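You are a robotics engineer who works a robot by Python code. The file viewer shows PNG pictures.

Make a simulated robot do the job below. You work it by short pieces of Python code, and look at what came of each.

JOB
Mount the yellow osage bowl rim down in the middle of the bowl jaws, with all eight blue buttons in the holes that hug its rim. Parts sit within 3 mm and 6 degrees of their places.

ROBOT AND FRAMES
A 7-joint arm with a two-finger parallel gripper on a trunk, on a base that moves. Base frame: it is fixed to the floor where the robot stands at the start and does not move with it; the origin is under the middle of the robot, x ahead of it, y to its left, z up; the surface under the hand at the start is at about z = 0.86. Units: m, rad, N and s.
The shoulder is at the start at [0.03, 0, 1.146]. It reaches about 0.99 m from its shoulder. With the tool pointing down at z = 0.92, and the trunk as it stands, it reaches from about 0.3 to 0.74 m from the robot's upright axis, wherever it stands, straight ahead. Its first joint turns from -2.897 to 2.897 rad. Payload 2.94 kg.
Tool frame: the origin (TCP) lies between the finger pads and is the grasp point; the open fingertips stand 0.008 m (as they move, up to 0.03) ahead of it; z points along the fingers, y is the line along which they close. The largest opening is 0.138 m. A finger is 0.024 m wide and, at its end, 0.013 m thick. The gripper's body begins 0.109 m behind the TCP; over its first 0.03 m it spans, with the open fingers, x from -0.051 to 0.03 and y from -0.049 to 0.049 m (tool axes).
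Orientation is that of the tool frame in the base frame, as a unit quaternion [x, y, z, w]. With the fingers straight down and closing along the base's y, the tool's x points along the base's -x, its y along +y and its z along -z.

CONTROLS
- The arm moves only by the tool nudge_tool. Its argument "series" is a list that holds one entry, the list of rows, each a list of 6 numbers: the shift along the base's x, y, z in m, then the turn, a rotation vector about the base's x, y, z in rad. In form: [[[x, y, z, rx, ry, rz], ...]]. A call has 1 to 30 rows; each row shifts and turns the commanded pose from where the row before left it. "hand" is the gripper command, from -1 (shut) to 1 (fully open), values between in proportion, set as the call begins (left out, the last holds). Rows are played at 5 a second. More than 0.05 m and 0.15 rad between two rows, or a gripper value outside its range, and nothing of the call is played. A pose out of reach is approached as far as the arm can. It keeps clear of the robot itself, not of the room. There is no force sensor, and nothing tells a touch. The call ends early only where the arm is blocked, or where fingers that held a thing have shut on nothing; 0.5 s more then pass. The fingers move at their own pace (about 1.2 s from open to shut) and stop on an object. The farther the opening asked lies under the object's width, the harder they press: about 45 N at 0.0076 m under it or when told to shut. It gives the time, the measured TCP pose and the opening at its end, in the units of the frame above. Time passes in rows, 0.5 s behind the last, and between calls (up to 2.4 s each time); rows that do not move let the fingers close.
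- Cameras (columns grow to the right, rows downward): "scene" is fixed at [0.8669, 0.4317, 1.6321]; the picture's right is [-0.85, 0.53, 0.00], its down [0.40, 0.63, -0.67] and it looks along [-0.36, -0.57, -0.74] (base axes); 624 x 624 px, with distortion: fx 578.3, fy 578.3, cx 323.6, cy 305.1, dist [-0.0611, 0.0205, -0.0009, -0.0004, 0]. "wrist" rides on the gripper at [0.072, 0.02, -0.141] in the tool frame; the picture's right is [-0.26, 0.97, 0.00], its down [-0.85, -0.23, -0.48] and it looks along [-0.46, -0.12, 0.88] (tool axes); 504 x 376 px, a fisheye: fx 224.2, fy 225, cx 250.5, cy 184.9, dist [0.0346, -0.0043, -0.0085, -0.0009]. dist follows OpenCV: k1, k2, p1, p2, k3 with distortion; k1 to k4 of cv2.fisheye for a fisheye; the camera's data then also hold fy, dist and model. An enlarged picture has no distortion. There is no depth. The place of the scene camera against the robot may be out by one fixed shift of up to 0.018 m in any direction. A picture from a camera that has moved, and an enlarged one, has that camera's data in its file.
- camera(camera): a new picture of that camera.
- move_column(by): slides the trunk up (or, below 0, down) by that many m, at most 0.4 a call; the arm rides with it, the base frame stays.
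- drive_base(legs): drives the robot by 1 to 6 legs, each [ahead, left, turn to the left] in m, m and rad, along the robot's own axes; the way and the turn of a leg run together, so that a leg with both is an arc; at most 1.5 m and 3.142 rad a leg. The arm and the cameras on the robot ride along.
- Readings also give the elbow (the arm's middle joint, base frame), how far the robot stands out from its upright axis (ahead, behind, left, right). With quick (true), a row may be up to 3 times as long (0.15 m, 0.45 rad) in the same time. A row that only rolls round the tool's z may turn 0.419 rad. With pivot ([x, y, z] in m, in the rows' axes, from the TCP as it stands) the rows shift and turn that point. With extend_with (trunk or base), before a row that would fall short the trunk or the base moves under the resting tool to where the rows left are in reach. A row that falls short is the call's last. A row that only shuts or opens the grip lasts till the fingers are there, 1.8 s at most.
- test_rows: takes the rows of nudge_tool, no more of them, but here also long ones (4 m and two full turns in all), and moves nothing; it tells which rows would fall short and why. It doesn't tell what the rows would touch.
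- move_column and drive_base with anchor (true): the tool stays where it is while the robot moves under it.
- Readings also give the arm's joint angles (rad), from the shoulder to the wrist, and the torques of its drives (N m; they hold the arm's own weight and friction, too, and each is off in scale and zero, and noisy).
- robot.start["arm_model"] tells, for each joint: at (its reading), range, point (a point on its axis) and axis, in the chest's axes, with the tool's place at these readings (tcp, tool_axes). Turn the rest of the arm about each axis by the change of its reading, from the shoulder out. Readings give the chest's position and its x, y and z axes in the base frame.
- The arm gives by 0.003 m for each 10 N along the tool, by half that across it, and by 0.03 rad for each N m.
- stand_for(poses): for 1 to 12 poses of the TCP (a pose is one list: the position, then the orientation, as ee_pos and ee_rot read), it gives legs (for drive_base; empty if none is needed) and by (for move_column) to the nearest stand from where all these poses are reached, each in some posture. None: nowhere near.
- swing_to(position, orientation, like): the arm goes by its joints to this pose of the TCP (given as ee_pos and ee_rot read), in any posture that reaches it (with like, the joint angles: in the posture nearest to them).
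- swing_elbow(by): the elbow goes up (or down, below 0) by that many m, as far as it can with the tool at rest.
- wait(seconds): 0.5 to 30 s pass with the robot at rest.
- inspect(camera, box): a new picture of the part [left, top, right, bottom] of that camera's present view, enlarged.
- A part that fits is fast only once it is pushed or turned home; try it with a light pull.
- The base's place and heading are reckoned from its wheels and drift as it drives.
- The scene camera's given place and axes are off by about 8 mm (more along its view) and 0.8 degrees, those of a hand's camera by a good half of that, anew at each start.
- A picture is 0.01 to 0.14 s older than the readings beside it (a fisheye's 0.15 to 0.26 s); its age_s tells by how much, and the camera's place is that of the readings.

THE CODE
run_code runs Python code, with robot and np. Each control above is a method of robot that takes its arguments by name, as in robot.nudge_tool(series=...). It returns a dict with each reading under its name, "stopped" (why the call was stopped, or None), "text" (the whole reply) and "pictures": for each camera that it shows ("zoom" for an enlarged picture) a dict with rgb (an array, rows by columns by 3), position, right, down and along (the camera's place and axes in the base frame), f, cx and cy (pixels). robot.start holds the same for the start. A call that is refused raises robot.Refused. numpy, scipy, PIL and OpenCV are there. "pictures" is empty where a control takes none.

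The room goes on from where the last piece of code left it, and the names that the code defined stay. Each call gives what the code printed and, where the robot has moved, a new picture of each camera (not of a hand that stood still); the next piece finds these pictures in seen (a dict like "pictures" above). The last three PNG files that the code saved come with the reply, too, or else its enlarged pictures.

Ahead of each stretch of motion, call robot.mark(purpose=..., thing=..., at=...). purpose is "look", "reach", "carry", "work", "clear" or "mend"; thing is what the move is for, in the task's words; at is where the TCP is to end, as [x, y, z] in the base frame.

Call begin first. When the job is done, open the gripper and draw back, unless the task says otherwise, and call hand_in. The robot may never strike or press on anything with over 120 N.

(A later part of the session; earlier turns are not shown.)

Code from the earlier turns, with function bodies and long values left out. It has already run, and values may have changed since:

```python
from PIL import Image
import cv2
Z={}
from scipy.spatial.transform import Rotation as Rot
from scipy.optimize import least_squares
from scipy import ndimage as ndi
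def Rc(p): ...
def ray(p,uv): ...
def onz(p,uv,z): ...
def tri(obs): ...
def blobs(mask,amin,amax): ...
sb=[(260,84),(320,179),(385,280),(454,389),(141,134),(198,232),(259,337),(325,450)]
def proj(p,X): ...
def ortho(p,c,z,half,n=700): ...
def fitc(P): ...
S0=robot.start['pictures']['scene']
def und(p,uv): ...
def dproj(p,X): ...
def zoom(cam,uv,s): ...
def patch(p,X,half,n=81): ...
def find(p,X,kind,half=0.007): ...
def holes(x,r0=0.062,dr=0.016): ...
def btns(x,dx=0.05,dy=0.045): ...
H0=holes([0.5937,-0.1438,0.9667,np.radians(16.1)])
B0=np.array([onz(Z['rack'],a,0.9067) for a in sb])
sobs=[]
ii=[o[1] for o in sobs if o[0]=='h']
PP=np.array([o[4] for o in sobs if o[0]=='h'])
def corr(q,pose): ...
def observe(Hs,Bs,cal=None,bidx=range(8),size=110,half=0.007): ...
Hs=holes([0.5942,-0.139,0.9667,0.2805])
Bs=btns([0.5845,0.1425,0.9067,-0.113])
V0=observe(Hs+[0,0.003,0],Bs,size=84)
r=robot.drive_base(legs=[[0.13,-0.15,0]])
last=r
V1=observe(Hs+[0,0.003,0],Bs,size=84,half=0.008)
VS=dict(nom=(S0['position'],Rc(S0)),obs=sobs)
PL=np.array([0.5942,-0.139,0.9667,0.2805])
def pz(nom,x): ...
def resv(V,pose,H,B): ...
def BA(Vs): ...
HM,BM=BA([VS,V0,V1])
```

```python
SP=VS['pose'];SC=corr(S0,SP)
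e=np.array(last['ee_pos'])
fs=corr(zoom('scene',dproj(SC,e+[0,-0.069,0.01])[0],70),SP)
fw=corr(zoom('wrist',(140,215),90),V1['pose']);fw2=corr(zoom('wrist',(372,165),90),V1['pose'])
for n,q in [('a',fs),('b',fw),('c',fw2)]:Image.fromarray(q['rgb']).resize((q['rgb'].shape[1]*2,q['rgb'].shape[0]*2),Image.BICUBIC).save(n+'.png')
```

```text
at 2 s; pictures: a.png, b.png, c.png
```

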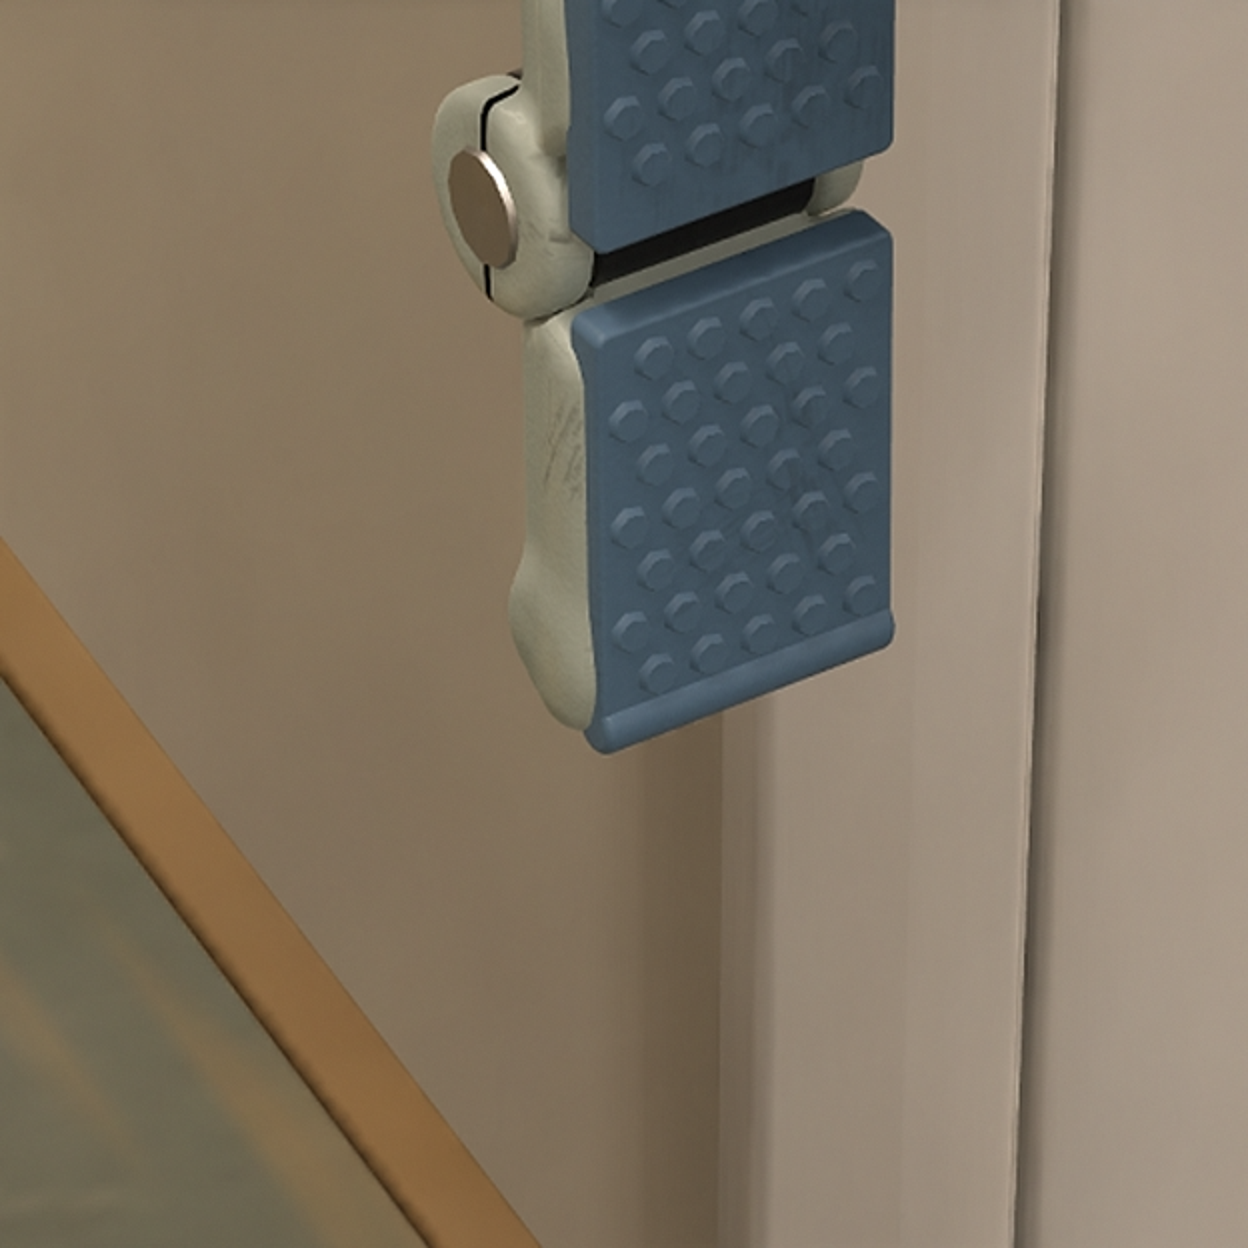

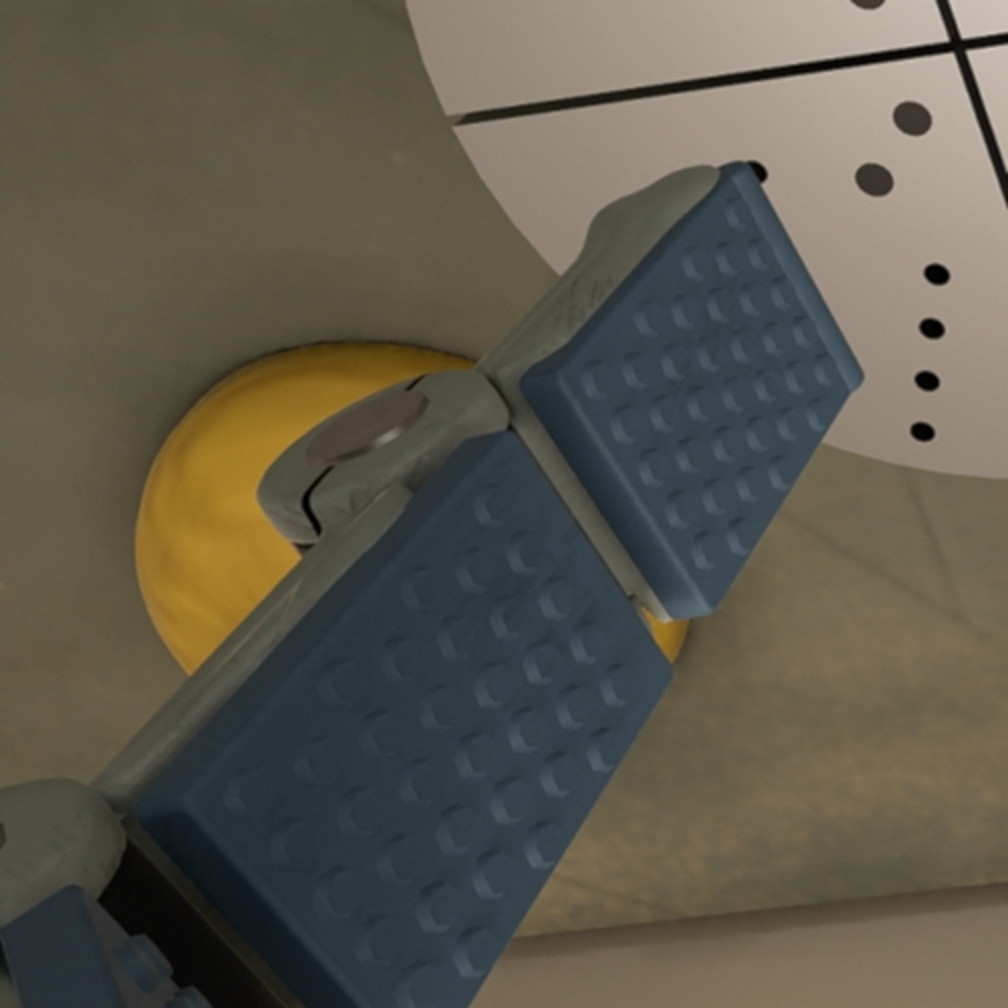

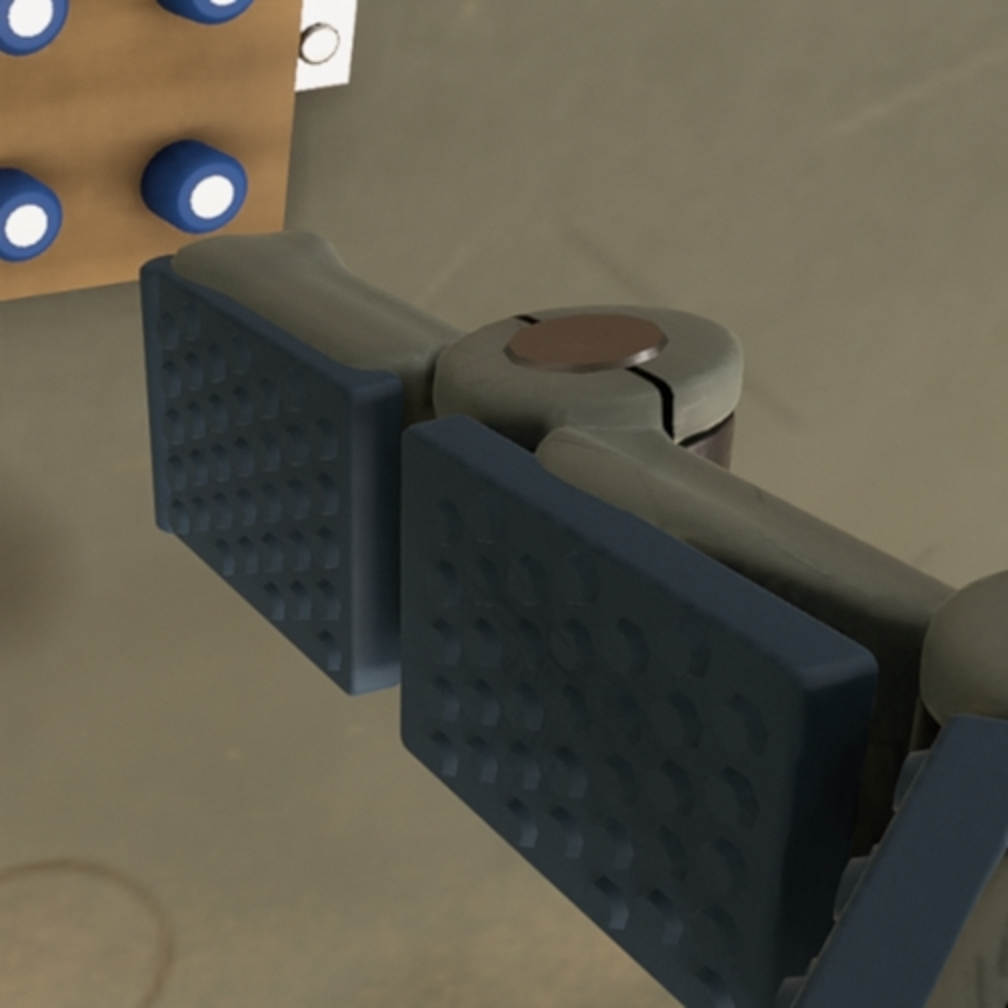

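```python
h=lambda u:(np.array(u)-0.5)/2
for a,b in [((606,750),(863,377)),((893,638),(748,163)),((600,347),(716,608)),((891,236),(556,372))]:
    X,err=tri([(fs,h(a)),(fw,h(b))]);print(X-e,err[0])
zt=tri([(fs,h((893,638))),(fw,h((748,163)))])[0][2]
for u in [(141,266),(157,526)]:print('L',onz(fw2,h(u),zt)-e)
zr=corr(Z['rack'],SP);zw=corr(Z['wrack'],V0['pose'])
for a,b in zip([(280,36),(551,455),(295,583),(49,131)],[(62,183),(433,129),(441,298),(101,343)]):print(tri([(zr,a),(zw,b)]))
zb=corr(Z['btn'],SP)
X=tri([(zr,(295,583)),(zw,(441,298))])[0]
for z in (0.887,0.885,0.87,0.865,0.86):print(z,onz(zb,(151,513),z),onz(zb,(148,552),z))
def circ(c,r,z,n=90):
    t=np.linspace(0,2*np.pi,n);return np.c_[c[0]+r*np.cos(t),c[1]+r*np.sin(t),np.full(n,z)]
def draw(q,curves,name,k=2):
    im=cv2.resize(q['rgb'],None,fx=k,fy=k,interpolation=cv2.INTER_CUBIC)
    cols=[(255,0,0),(0,255,0),(255,255,0),(255,0,255),(0,255,255)]
    for i,c in enumerate(curves):
        for u in proj(q,c)*k+(k-1)/2:cv2.circle(im,(int(round(u[0])),int(round(u[1]))),1,cols[i%5],-1)
    Image.fromarray(im).save(name)
draw(zb,[circ(BM[7],0.008,BM[7,2],40),circ(BM[7],0.01,BM[7,2]-0.003,40),circ(BM[7],0.01,BM[7,2]-0.02,40),circ(BM[3],0.01,BM[7,2]-0.022,40)],'a.png')
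```

```text
[ 0.0016 -0.0691  0.0004] 0.00017857748618769776
[-0.0221 -0.0688  0.0007] 0.00027181857058975443
[ 0.0015 -0.0701  0.0325] 0.0001254974660019269
[-0.0221 -0.0706  0.0325] 4.542204665772258e-05
L [-0.0223  0.0707  0.0007]
L [0.0016 0.0706 0.0007]
(array([0.5255, 0.0555, 0.8867]), [np.float64(6.41089052247807e-05), np.float64(6.41089052248206e-05)])
(array([0.5468, 0.2433, 0.8858]), [np.float64(9.013131360379471e-06), np.float64(9.013131360316631e-06)])
(array([0.6463, 0.2322, 0.8852]), [np.float64(0.0002078318782313554), np.float64(0.00020783187823137096)])
(array([0.6245, 0.0437, 0.8864]), [np.float64(3.999094366257665e-05), np.float64(3.9990943662626334e-05)])
0.887 [0.6465 0.2326 0.887 ] [0.6508 0.2377 0.887 ]
0.885 [0.6459 0.2321 0.885 ] [0.6502 0.2372 0.885 ]
0.87 [0.6416 0.2279 0.87  ] [0.6461 0.2331 0.87  ]
0.865 [0.6402 0.2265 0.865 ] [0.6447 0.2318 0.865 ]
0.86 [0.6388 0.2251 0.86  ] [0.6433 0.2304 0.86  ]
at 2 s; pictures: a.png
```

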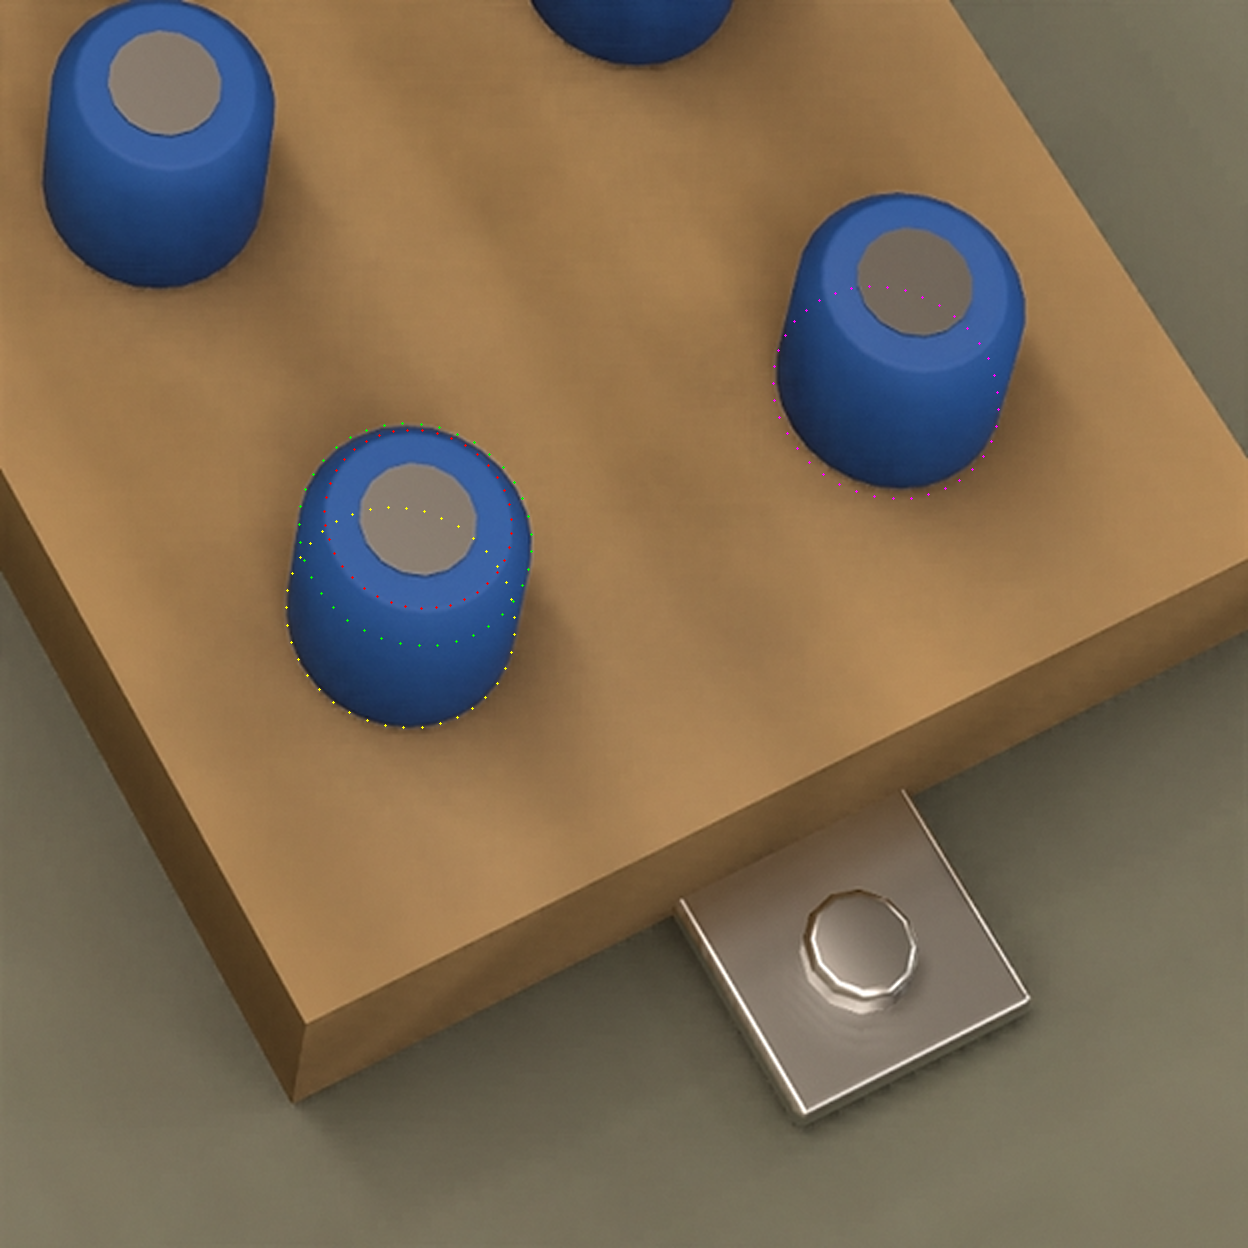

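```python
print(Rot.from_matrix(V1['pose'][1]@V0['pose'][1].T).as_rotvec())
RD=np.diag([-1.,1,-1]);OFF=np.array([-0.0103,0.0008,0.0086])   # model = base + OFF
R1=Rot.from_rotvec([0,0,-0.0016]).as_matrix()@RD
HE=(R1.T@(V1['pose'][0]-(e+OFF)),R1.T@V1['pose'][1])   # camera in tool frame
DN=(V1['nom'][1].T@(V1['pose'][0]-OFF-V1['nom'][0]),V1['nom'][1].T@V1['pose'][1])
def cal(nom):return (nom[0]+OFF+nom[1]@DN[0],nom[1]@DN[1])
def tool(pose):
    R=pose[1]@HE[1].T;return pose[0]-R@HE[0],R
print(HE[0])
def path(pts,rad=0.03,vmax=0.045,acc=0.016,v0=0.008,v1=0.006,rot=None):
    pts=[np.array(p,float) for p in pts];D=[pts[0]]
    for i in range(1,len(pts)-1):
        a,b,c=pts[i-1:i+2];la,lc=np.linalg.norm(a-b),np.linalg.norm(c-b)
        rr=rad[i-1] if np.ndim(rad) else rad
        p0=b+(a-b)/la*min(rr,la*(1 if i==1 else .5));p2=b+(c-b)/lc*min(rr,lc*(1 if i==len(pts)-2 else .5))
        D+=[(1-t)**2*p0+2*t*(1-t)*b+t*t*p2 for t in np.linspace(0,1,20)]
    D=np.array(D+[pts[-1]]);s=np.r_[0,np.cumsum(np.linalg.norm(np.diff(D,axis=0),axis=1))];L=s[-1]
    ss=np.linspace(0,L,600);v=np.minimum(vmax,np.sqrt(np.minimum(v0**2+2*acc*ss*.6,v1**2+2*acc*.5*(L-ss))))
    t=np.r_[0,np.cumsum(np.diff(ss)/((v[1:]+v[:-1])/2))];n=int(np.ceil(t[-1]))
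    sk=np.interp(np.linspace(0,t[-1],n+1),t,ss);P=np.array([np.interp(sk,s,D[:,j]) for j in range(3)]).T
    rows=np.zeros((n,6));rows[:,:3]=np.diff(P,axis=0)
    if rot is not None:rows[:,3:]=np.outer(np.diff(sk)/L,rot)
    return rows
CMD=e.copy();LOG=[]
def go(rows,hand=None):
    global CMD,last
    rows=np.atleast_2d(np.array(rows,float))
    if rows.shape[1]==3:rows=np.c_[rows,np.zeros_like(rows)]
    kw={} if hand is None else dict(hand=hand)
    last=robot.nudge_tool(series=[rows.tolist()],**kw);CMD=CMD+rows[:,:3].sum(0)
    LOG.append(dict(cmd=CMD.copy(),**{k:v for k,v in last.items() if k!='pictures'}))
    print('t',last['time'],'rows',len(rows),'stop',last['stopped'],'ee',last['ee_pos'],'ee-cmd',np.round((np.array(last['ee_pos'])-CMD)*1e3,1),'open',last['opening'],'tq',last['joint torques'])
    return last
hd=lambda w:2*w/0.138-1
YAW=np.radians(40)
tgt=BM[0]+[0,0,0.045]-OFF
rows=path([CMD,tgt+[0,0,0.05],tgt],rad=0.045,rot=[0,0,YAW]);print(len(rows),np.abs(rows).max(0))
print(robot.test_rows(series=[rows.tolist()])['text'])
robot.mark(purpose='reach',thing='blue button',at=(BM[0]+[0,0,0.014]-OFF).tolist())
go(rows,hand=hd(0.036))
```

```text
[ 0.0011  0.0001 -0.0001]
[ 0.0653  0.0193 -0.1356]
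10 [0.004  0.0125 0.0414 0.     0.     0.1131]
every row is in reach
t 4.6 rows 10 stop None ee [0.5629, 0.0763, 0.9417] ee-cmd [-0.7 -2.2 -1.7] open 0.0355 tq [-0.35, -14.75, -0.45, -8.07, -0.18, 0.37, -0.13]
at 5 s; pictures: scene, wrist
```

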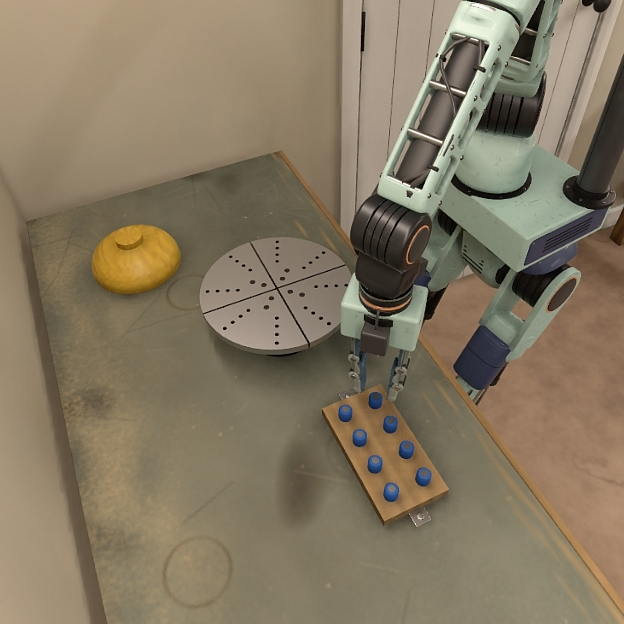

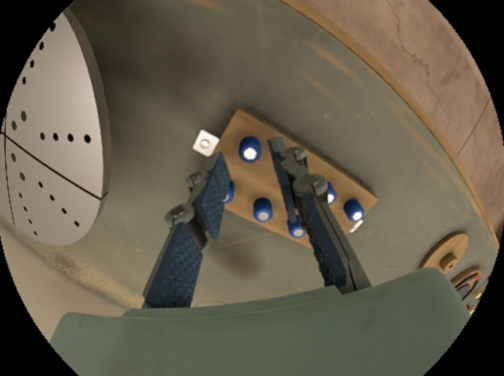

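```python
print(last['text'])
def pnp(V,prior=True):
    p0=cal(V['nom'])
    for it in range(2):
        f=lambda x:np.r_[resv(V,pz(p0,x),HM,BM)/0.25,x[:3]/0.002,x[3:]/0.004]
        r=least_squares(f,np.zeros(6),loss='soft_l1',f_scale=2,x_scale=0.001)
        rr=np.linalg.norm(resv(V,pz(p0,r.x),HM,BM).reshape(-1,2),axis=1)
        if it==0:V['obs']=[o for o,a in zip(V['obs'],rr) if a<1.2]
    V['pose']=pz(p0,r.x);t,R=tool(V['pose']);V['tool']=(t,R)
    print('pnp n',len(rr),'max',round(rr.max(),2),'d',np.round(r.x*1e3,1),'tcp-ee',np.round((t-OFF-last['ee_pos'])*1e3,1),'tilt',np.round(Rot.from_matrix(R@RD.T@Rot.from_rotvec([0,0,-YAW]).as_matrix()).as_rotvec()*1e3,1))
    return V
V2=observe(HM,BM,cal,size=110);print([(o[0],o[1],np.round((o[4]-(HM if o[0]=='h' else BM)[o[1]])*1e3,1)) for o in V2['obs']]);pnp(V2)
t,R=V2['tool'];print(t-BM[0])
fs=corr(zoom('scene',dproj(SC,t-[0,0,0.025])[0],80),SP)
fw=corr(zoom('wrist',(250,165),100),V2['pose'])
def tipl(t,R,w,d):return [np.array([t+R@[x,s*w/2,d] for x in np.linspace(-.012,.012,13)]) for s in(-1,1)]
draw(fs,tipl(t,R,0.0355,0.03),'a.png');draw(fw,tipl(t,R,0.0355,0.03),'b.png')
```

```text
time: 4.6
ee_pos: [0.5629, 0.0763, 0.9417]
ee_rot: [-0.342, 0.94, 0.001, -0.001]
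opening: 0.0355
joint angles: [-0.703, 0.503, -0.246, 1.904, 0.178, 0.757, -0.346]
joint torques: [-0.35, -14.75, -0.45, -8.07, -0.18, 0.37, -0.13]
elbow: [0.3199, -0.0215, 1.4451]
joints allow a turn about the tool's z of: [4.014, -3.665]
trunk travel left (down, up): [-0.366, 0.087]
robot x, y, heading: [0.1299, -0.1473, -0.002]
stands out: [0.489, 0.283, 0.283, 0.283]
chest position: [0.1267, -0.1465, 1.1471]
chest axes: [[1.0, -0.0015, 0.0001], [0.0015, 1.0, 0.0], [-0.0001, 0.0, 1.0]]
[('h', 5, array([0.2, 1.3, 0. ])), ('h', 6, array([0. , 1.2, 0. ])), ('h', 7, array([-0.2,  1.2,  0. ])), ('h', 9, array([0.8, 0.8, 0. ])), ('h', 10, array([0.7, 0.7, 0. ])), ('h', 11, array([0.6, 0.5, 0. ])), ('b', 0, array([-0.2, -0.7,  0. ])), ('b', 3, array([-1.3, -1.1,  0. ]))]
pnp n 8 max 0.76 d [-0.5  1.   1.1 -0.4 -0.1 -8.3] tcp-ee [0.8 0.9 1.4] tilt [ 0.9  3.2 -7.1]
[ 0.0001 -0.0013  0.0447]
at 5 s; pictures: a.png, b.png
```

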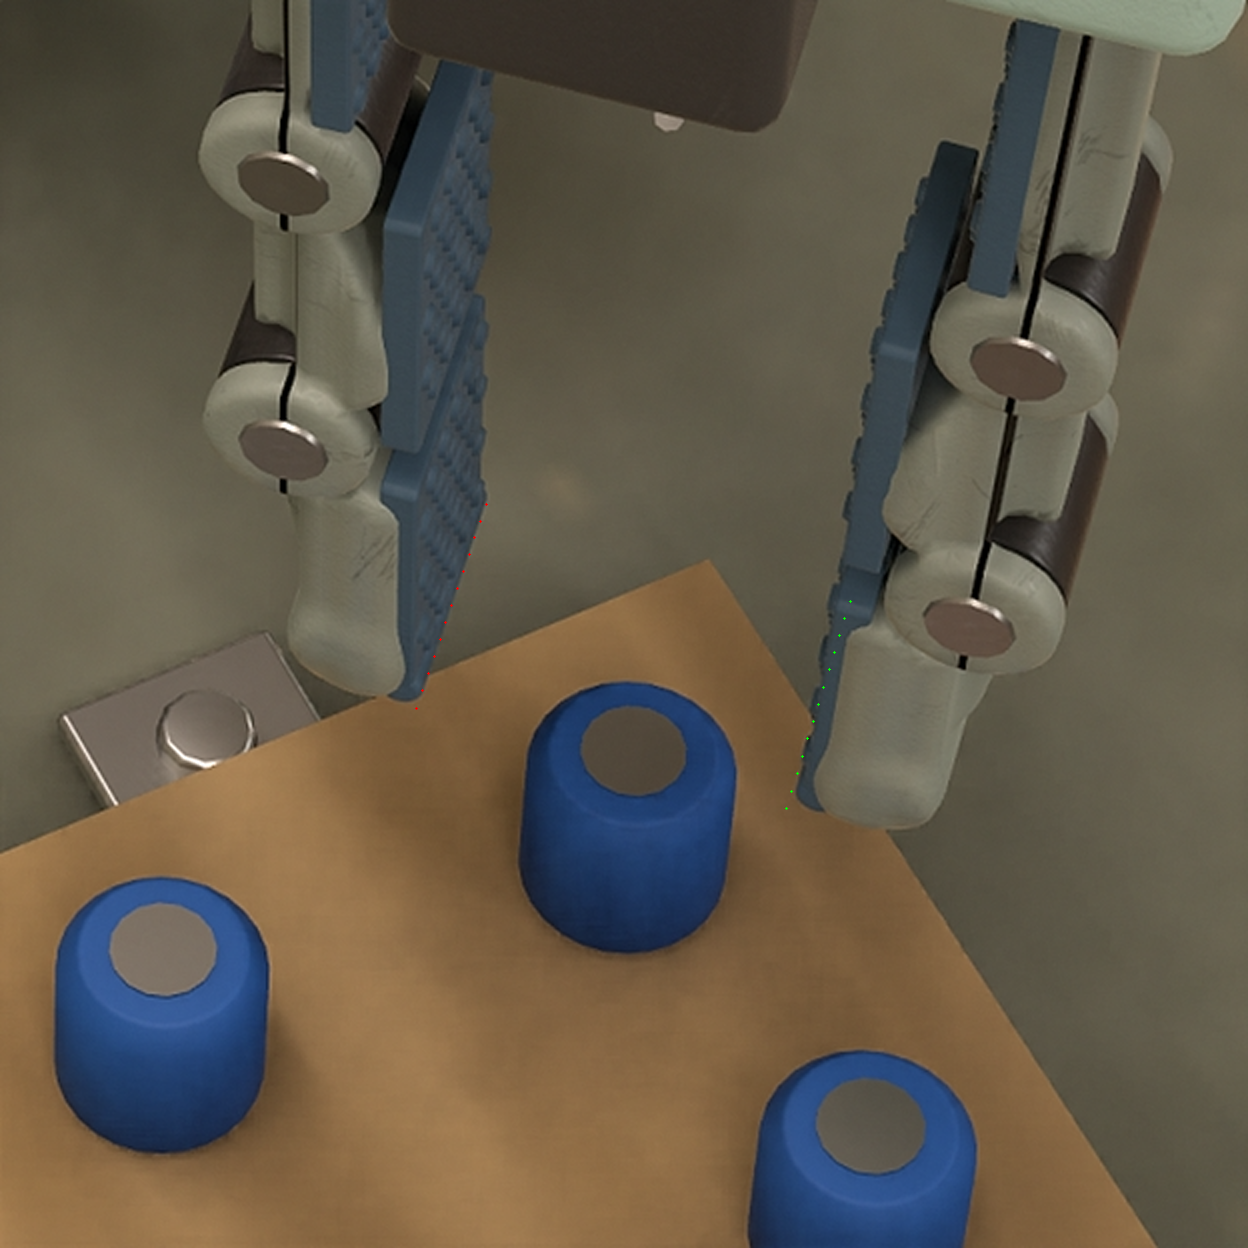

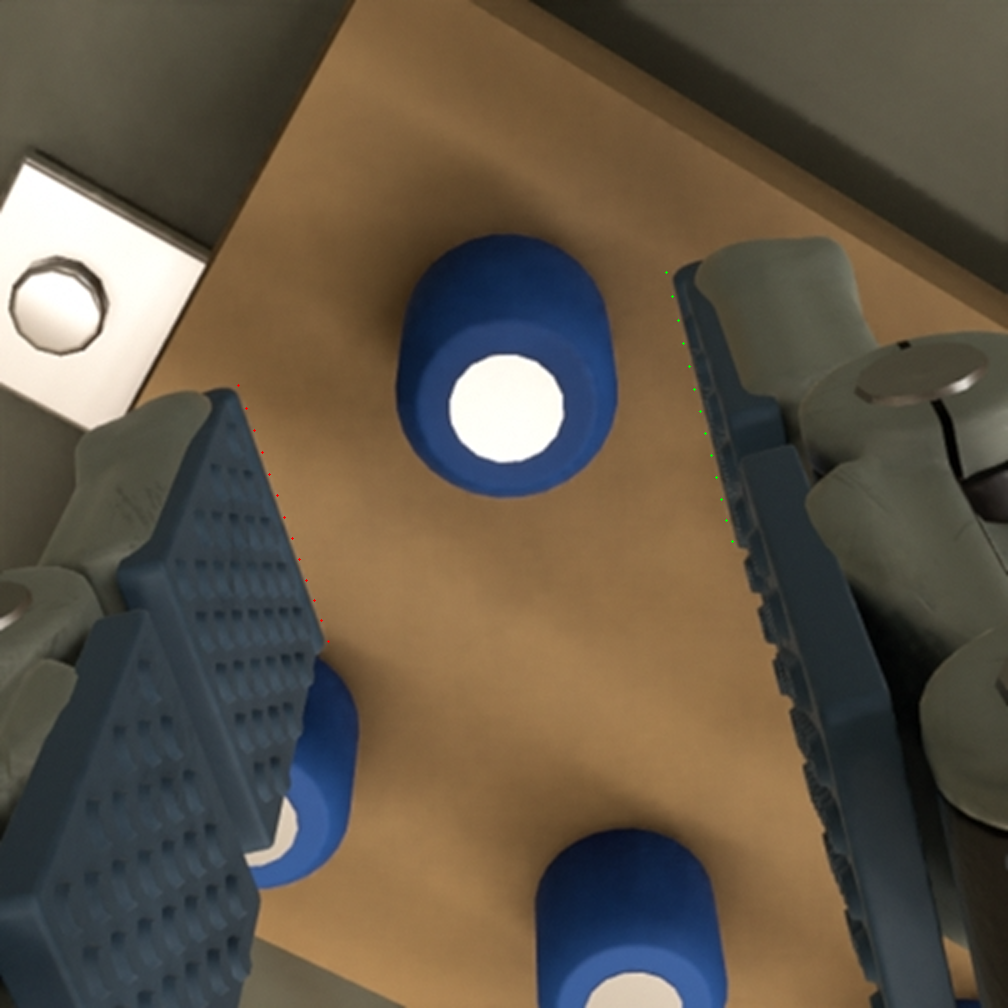

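```python
for i in (5,6):
    for q in V2['zs']:
        im,s=patch(q,BM[i],0.011,5)
        print(i,round(q['f']),im is not None, None if im is None else find(q,BM[i],'b',0.009))
Image.fromarray(np.hstack([q['rgb'] for q in V2['zs'][:4]])).save('a.png')
```

```text
5 202 True None
5 231 False None
5 864 False None
6 202 True None
6 231 False None
6 864 True (array([102.8574, 376.8665]), np.float64(0.004996617685949989), array([0.6119, 0.1628, 0.907 ]))
at 5 s; pictures: a.png
```

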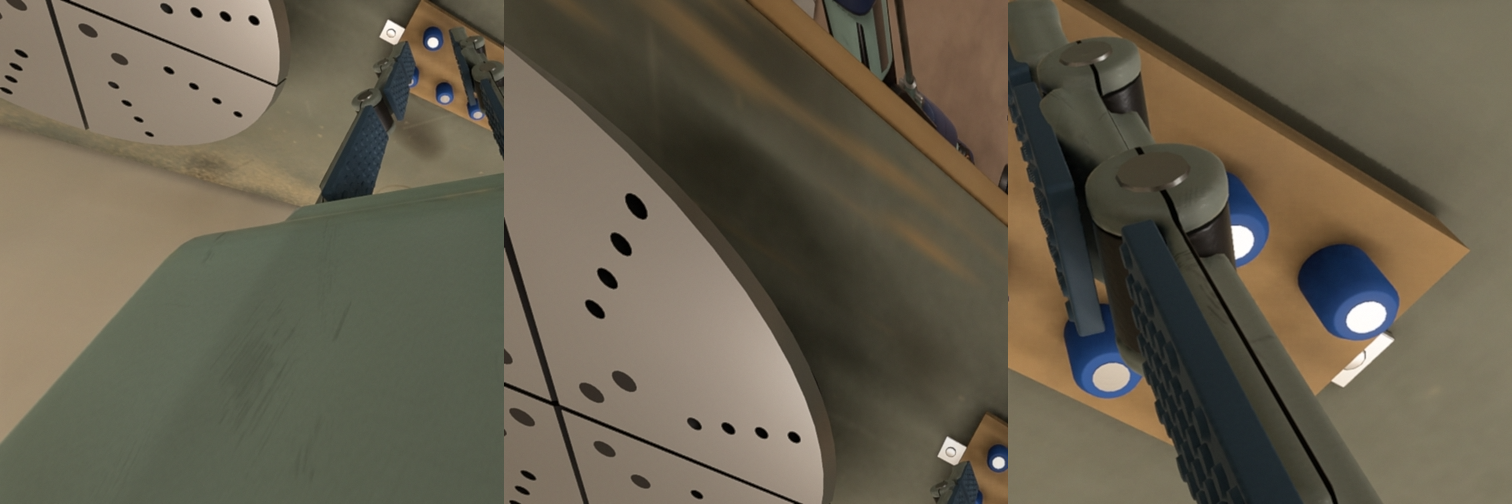

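```python
def observe(Hs,Bs,cal=None,bidx=range(8),half=0.007,skip=()):
    w=robot.camera(camera='wrist')['pictures']['wrist']
    nom=(w['position'].copy(),Rc(w));pose=cal(nom)
    wc=corr(w,pose);obs=[];zs=[];T=[]
    for kind,i,X in [('h',i,Hs[i]) for i in range(len(Hs)) if i not in skip]+[('b',i,Bs[i]) for i in bidx]:
        v=(X-pose[0])@pose[1];ang=np.degrees(np.arccos(v[2]/np.linalg.norm(v)))
        if ang>52 or (pose[0][2]-X[2])/np.linalg.norm(v)<0.35:continue
        T.append((ang,kind,i,X))
    for ang,kind,i,X in sorted(T,key=lambda a:a[0]):
        uv=dproj(wc,X)[0]
        if not(8<uv[0]<496 and 8<uv[1]<300):continue
        q=None
        for z_ in zs:
            if patch(z_,X,0.011,5)[0] is not None:q=z_;break
        if q is None:q=corr(zoom('wrist',uv,100 if ang<20 else 80 if ang<35 else 56),pose);zs.append(q)
        f=find(q,X,kind,half if kind=='h' else half+0.002)
        if f and abs(f[1]-(0.00315 if kind=='h' else 0.005))<0.0002:obs.append((kind,i,(f[0]-[q['cx'],q['cy']])/q['f'],f[1],f[2]))
    return dict(nom=nom,obs=obs,w=w,zs=zs,r={k:v for k,v in last.items() if k!='pictures'})
V2=observe(HM,BM,cal);print([(o[0],o[1],round(o[3]*1e3,2)) for o in V2['obs']]);pnp(V2)
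t,R=V2['tool'];print(t-BM[0]);print(np.round(resv(V2,V2['pose'],HM,BM),2))
H_,B_=BA([VS,V0,V1,V2]);print((B_-BM)[0],tool(V2['pose'])[0]-B_[0])
Image.fromarray(V2['zs'][0]['rgb']).save('a.png')
```

```text
[('b', 0, np.float64(5.02)), ('b', 5, np.float64(5.0)), ('b', 6, np.float64(5.0)), ('b', 3, np.float64(5.03)), ('h', 11, np.float64(3.17)), ('h', 7, np.float64(3.16)), ('h', 10, np.float64(3.17)), ('h', 6, np.float64(3.16)), ('h', 5, np.float64(3.15)), ('h', 9, np.float64(3.16))]
pnp n 10 max 0.4 d [-0.7  0.5  0.8  0.3 -1.1 -7.8] tcp-ee [0.8 0.6 1.2] tilt [ 1.6  2.2 -6.7]
[ 0.0001 -0.0016  0.0445]
[ 0.12 -0.38 -0.09 -0.13 -0.14 -0.    0.04  0.3  -0.04  0.02 -0.01  0.16 -0.03 -0.09 -0.    0.1  -0.09 -0.06  0.22  0.12]
rack [ 0.5857  0.1436  0.9071 -0.1118  0.062   0.05    0.045 ] rms 0.09788864662723958 0.2502101604087075
0 [-0.0087  0.008  -0.0026 -0.0057 -0.0091  0.0052]
1 [-0.0035  0.0015  0.0025 -0.0007 -0.0072 -0.0029]
2 [-0.0043  0.0001  0.0029 -0.0008 -0.0056 -0.0018]
3 [-0.006   0.0048  0.0037  0.0034 -0.0062 -0.0097]
[0.     0.     0.0001] [ 0.0001 -0.0016  0.0445]
at 5 s; pictures: a.png
```

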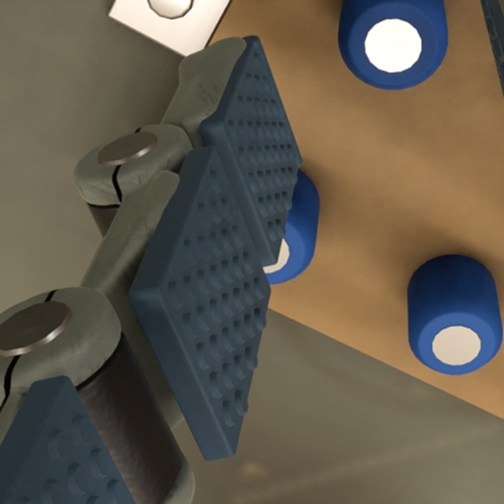

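```python
HM,BM=H_,B_
d=BM[0]+[0,0,0.014]-V2['tool'][0]
go(path([CMD,CMD+d]))
V3=pnp(observe(HM,BM,cal));print((V3['tool'][0]-BM[0])*1e3)
def inhand(V,X):return (X-V['pose'][0])@V['pose'][1]
def look2(V,X,name='a.png',ss=70,sw=70):
    a=corr(zoom('scene',dproj(SC,X)[0],ss),SP);b=corr(zoom('wrist',dproj(corr(V['w'],V['pose']),X)[0],sw),V['pose'])
    Image.fromarray(np.hstack([a['rgb'],cv2.resize(b['rgb'],(624,624),interpolation=cv2.INTER_CUBIC)])).save(name);return a,b
if np.linalg.norm((V3['tool'][0]-BM[0])[:2])<0.0015:
    go([[0,0,0]],hand=-1)
    V4=pnp(observe(HM,BM,cal));print((V4['tool'][0]-BM[0])*1e3)
    look2(V4,BM[0]-[0,0,0.01])
```

```text
t 5.6 rows 3 stop None ee [0.5642, 0.0787, 0.9109] ee-cmd [ 0.7 -1.5 -2.1] open 0.0355 tq [-0.7, -16.16, -0.74, -7.28, -0.06, 0.17, -0.14]
pnp n 6 max 0.24 d [ 1.   2.1  0.7  0.3  1.1 -0.9] tcp-ee [0.2 0.8 1.7] tilt [0.4 4.  1.7]
[ 0.7304  0.9763 14.0807]
t 6.3 rows 1 stop None ee [0.5642, 0.0787, 0.9109] ee-cmd [ 0.7 -1.5 -2.1] open 0.0199 tq [-0.92, -15.69, -0.8, -7.57, -0.12, 0.24, -0.1]
pnp n 6 max 0.56 d [ 0.5  0.9  0.3  2.9 -1.8  0.3] tcp-ee [0.1 0.  1.4] tilt [3.2 1.2 3. ]
[ 0.6431  0.2083 13.7884]
at 6 s; pictures: scene, wrist, a.png
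```

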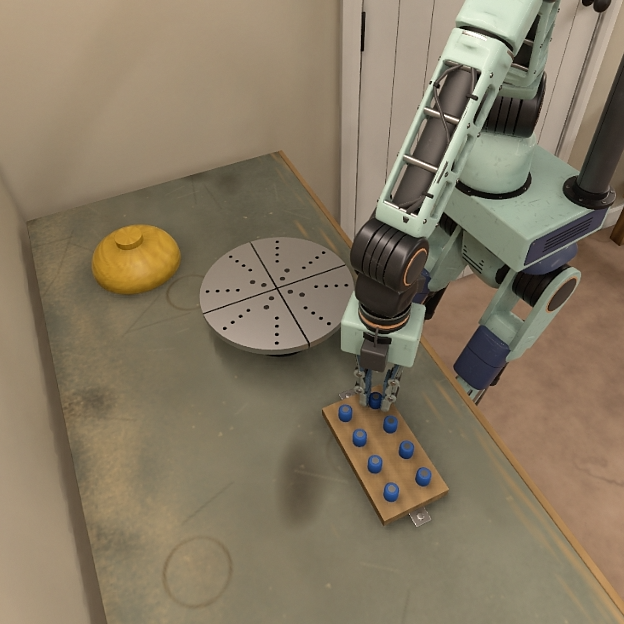

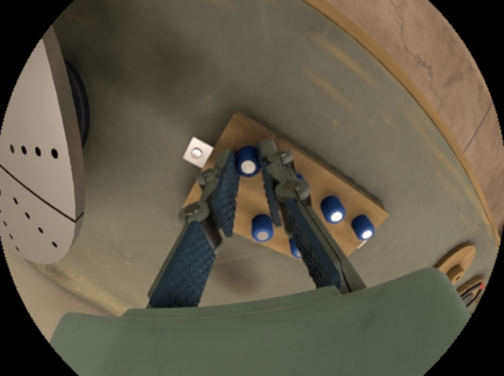

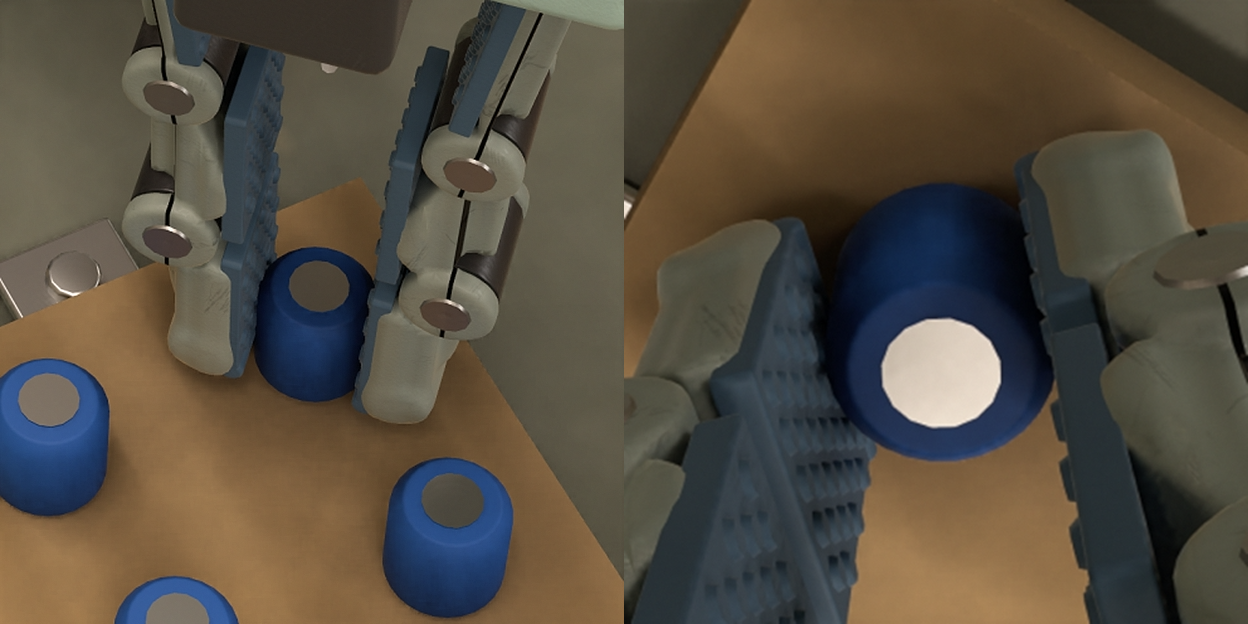

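```python
def grip_state(V,i):
    o=[o for o in V['obs'] if o[0]=='b' and o[1]==i]
    g=inhand(V,BM[i]);print('in hand',g*1e3,g[:2]/g[2],o[0][2] if o else None);return g
G=grip_state(V4,0)
k=6;Hk=HM[4*k+2]
top=Hk+[0,0,0.0202+0.022]
d=top-BM[0];end=CMD+d;zc=end[2]+0.04
rows=path([CMD,[CMD[0],CMD[1],zc],[end[0],end[1],zc],end],rad=[0.09,0.032],v0=0.005);print(len(rows),np.cumsum(rows[:,:3],0))
print(robot.test_rows(series=[rows.tolist()])['text'])
robot.mark(purpose='carry',thing='blue button',at=(end-[0,0,0.022]).tolist())
go(rows)
V5=pnp(observe(HM,BM,cal,bidx=[]))
X=V5['pose'][0]+V5['pose'][1]@G;print((X-Hk)*1e3)
a,b=look2(V5,X-[0,0,0.02])
```

```text
in hand [ -1.5645 -12.8331 163.3542] [-0.0096 -0.0786] [-0.009  -0.0784]
15 [[ 0.      0.      0.0089]
 [ 0.      0.      0.0261]
 [ 0.      0.      0.0516]
 [ 0.0008 -0.0038  0.0853]
 [ 0.0051 -0.0233  0.1205]
 [ 0.0129 -0.0596  0.1389]
 [ 0.0218 -0.1005  0.1418]
 [ 0.0307 -0.1415  0.1418]
 [ 0.0396 -0.1826  0.1418]
 [ 0.0484 -0.2235  0.1418]
 [ 0.0563 -0.2596  0.1418]
 [ 0.0626 -0.2888  0.1405]
 [ 0.0662 -0.3057  0.1266]
 [ 0.0669 -0.3086  0.1109]
 [ 0.0669 -0.3087  0.1018]]
every row is in reach
t 9.7 rows 15 stop None ee [0.6297, -0.2304, 1.0142] ee-cmd [-0.7 -1.9 -0.6] open 0.0199 tq [-0.77, -15.23, -1.2, -8.74, -0.08, 0.15, -0.12]
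pnp n 23 max 0.26 d [ 0.8 -0.6  3.   0.7  2.2  1.2] tcp-ee [1.3 0.7 2.9] tilt [1.7 4.5 1.4]
[-0.2035  0.2162 45.2025]
at 10 s; pictures: scene, wrist, a.png
```

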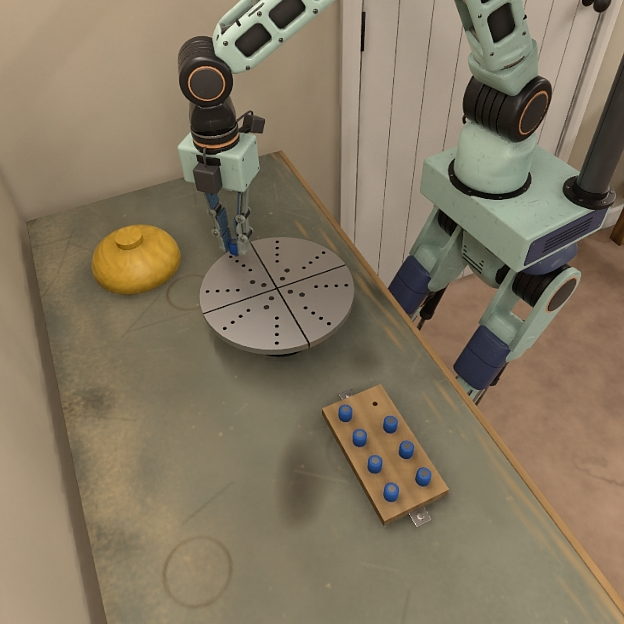

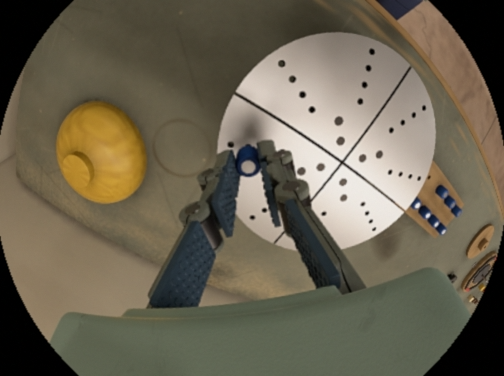

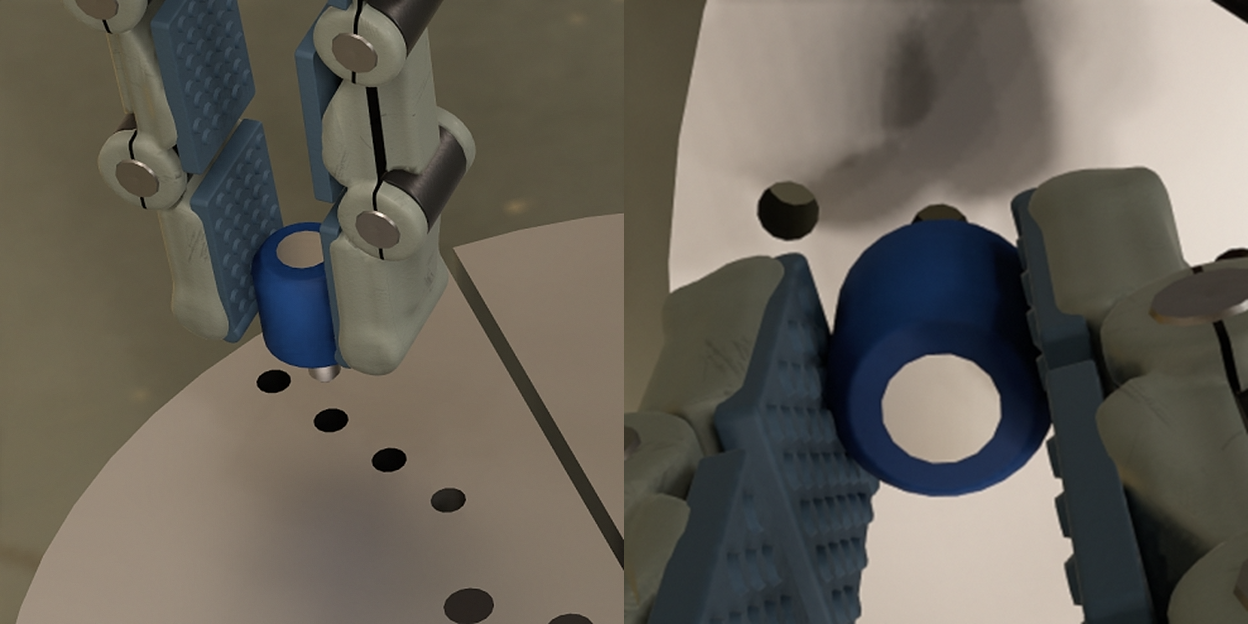

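```python
def held(V,G):
    X=V['pose'][0]+V['pose'][1]@G
    q=corr(zoom('wrist',(248,160),70),V['pose']);f=find(q,X,'b',0.009)
    print('disc shift',np.round((f[2]-X)*1e3,2),'r',round(f[1]*1e3,3));return f[2],q
X,qw=held(V5,G);print((X-Hk)*1e3)
a=corr(zoom('scene',dproj(SC,X-[0,0,0.02])[0],44),SP)
def bm(X,L=0.012):return [circ(X,0.005,X[2],24),circ(X,0.01,X[2]-0.0202,40),circ(X,0.003,X[2]-0.0202-L,24)]
draw(a,bm(X)+[circ(Hk,0.0032,Hk[2],24)],'a.png')
wb_=corr(zoom('wrist',(103,152),112),V5['pose']);sb_=corr(Z['bowl'],SP)
def contour(p):
    hsv=cv2.cvtColor(p['rgb'],cv2.COLOR_RGB2HSV);m=((hsv[...,1]>140)&(hsv[...,0]<40)&(hsv[...,2]>70)).astype(np.uint8)
    cs,_=cv2.findContours(m,cv2.RETR_EXTERNAL,cv2.CHAIN_APPROX_NONE);return max(cs,key=len)[:,0]
for z in (0.866,0.869,0.872):
  for p in (sb_,wb_):
    P=np.array([onz(p,q,z) for q in contour(p)]);c=np.array([0.745,-0.43]);u=p['position'][:2]-c;u/=np.linalg.norm(u)
    P=P[(P[:,:2]-c)@u>0.02];print(z,p['f'],fitc(P))
Image.fromarray(wb_['rgb']).resize((1008,1008),Image.BICUBIC).save('b.png')
```

```text
disc shift [0.01 0.08 0.  ] r 5.017
[-0.1956  0.2988 45.2025]
0.866 3213.0 (array([ 0.7486, -0.4309,  0.0828]), np.float64(0.00014824903360907015))
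0.866 556.8 (array([ 0.7516, -0.429 ,  0.0835]), np.float64(0.00018569356850642814))
0.869 3213.0 (array([ 0.749 , -0.4275,  0.0825]), np.float64(0.00014633186418873772))
0.869 556.8 (array([ 0.7497, -0.4272,  0.0826]), np.float64(0.0001831635095554494))
0.872 3213.0 (array([ 0.7494, -0.4241,  0.0821]), np.float64(0.00014527263095984815))
0.872 556.8 (array([ 0.7477, -0.4255,  0.0818]), np.float64(0.00018048218646318458))
at 10 s; pictures: a.png, b.png
```

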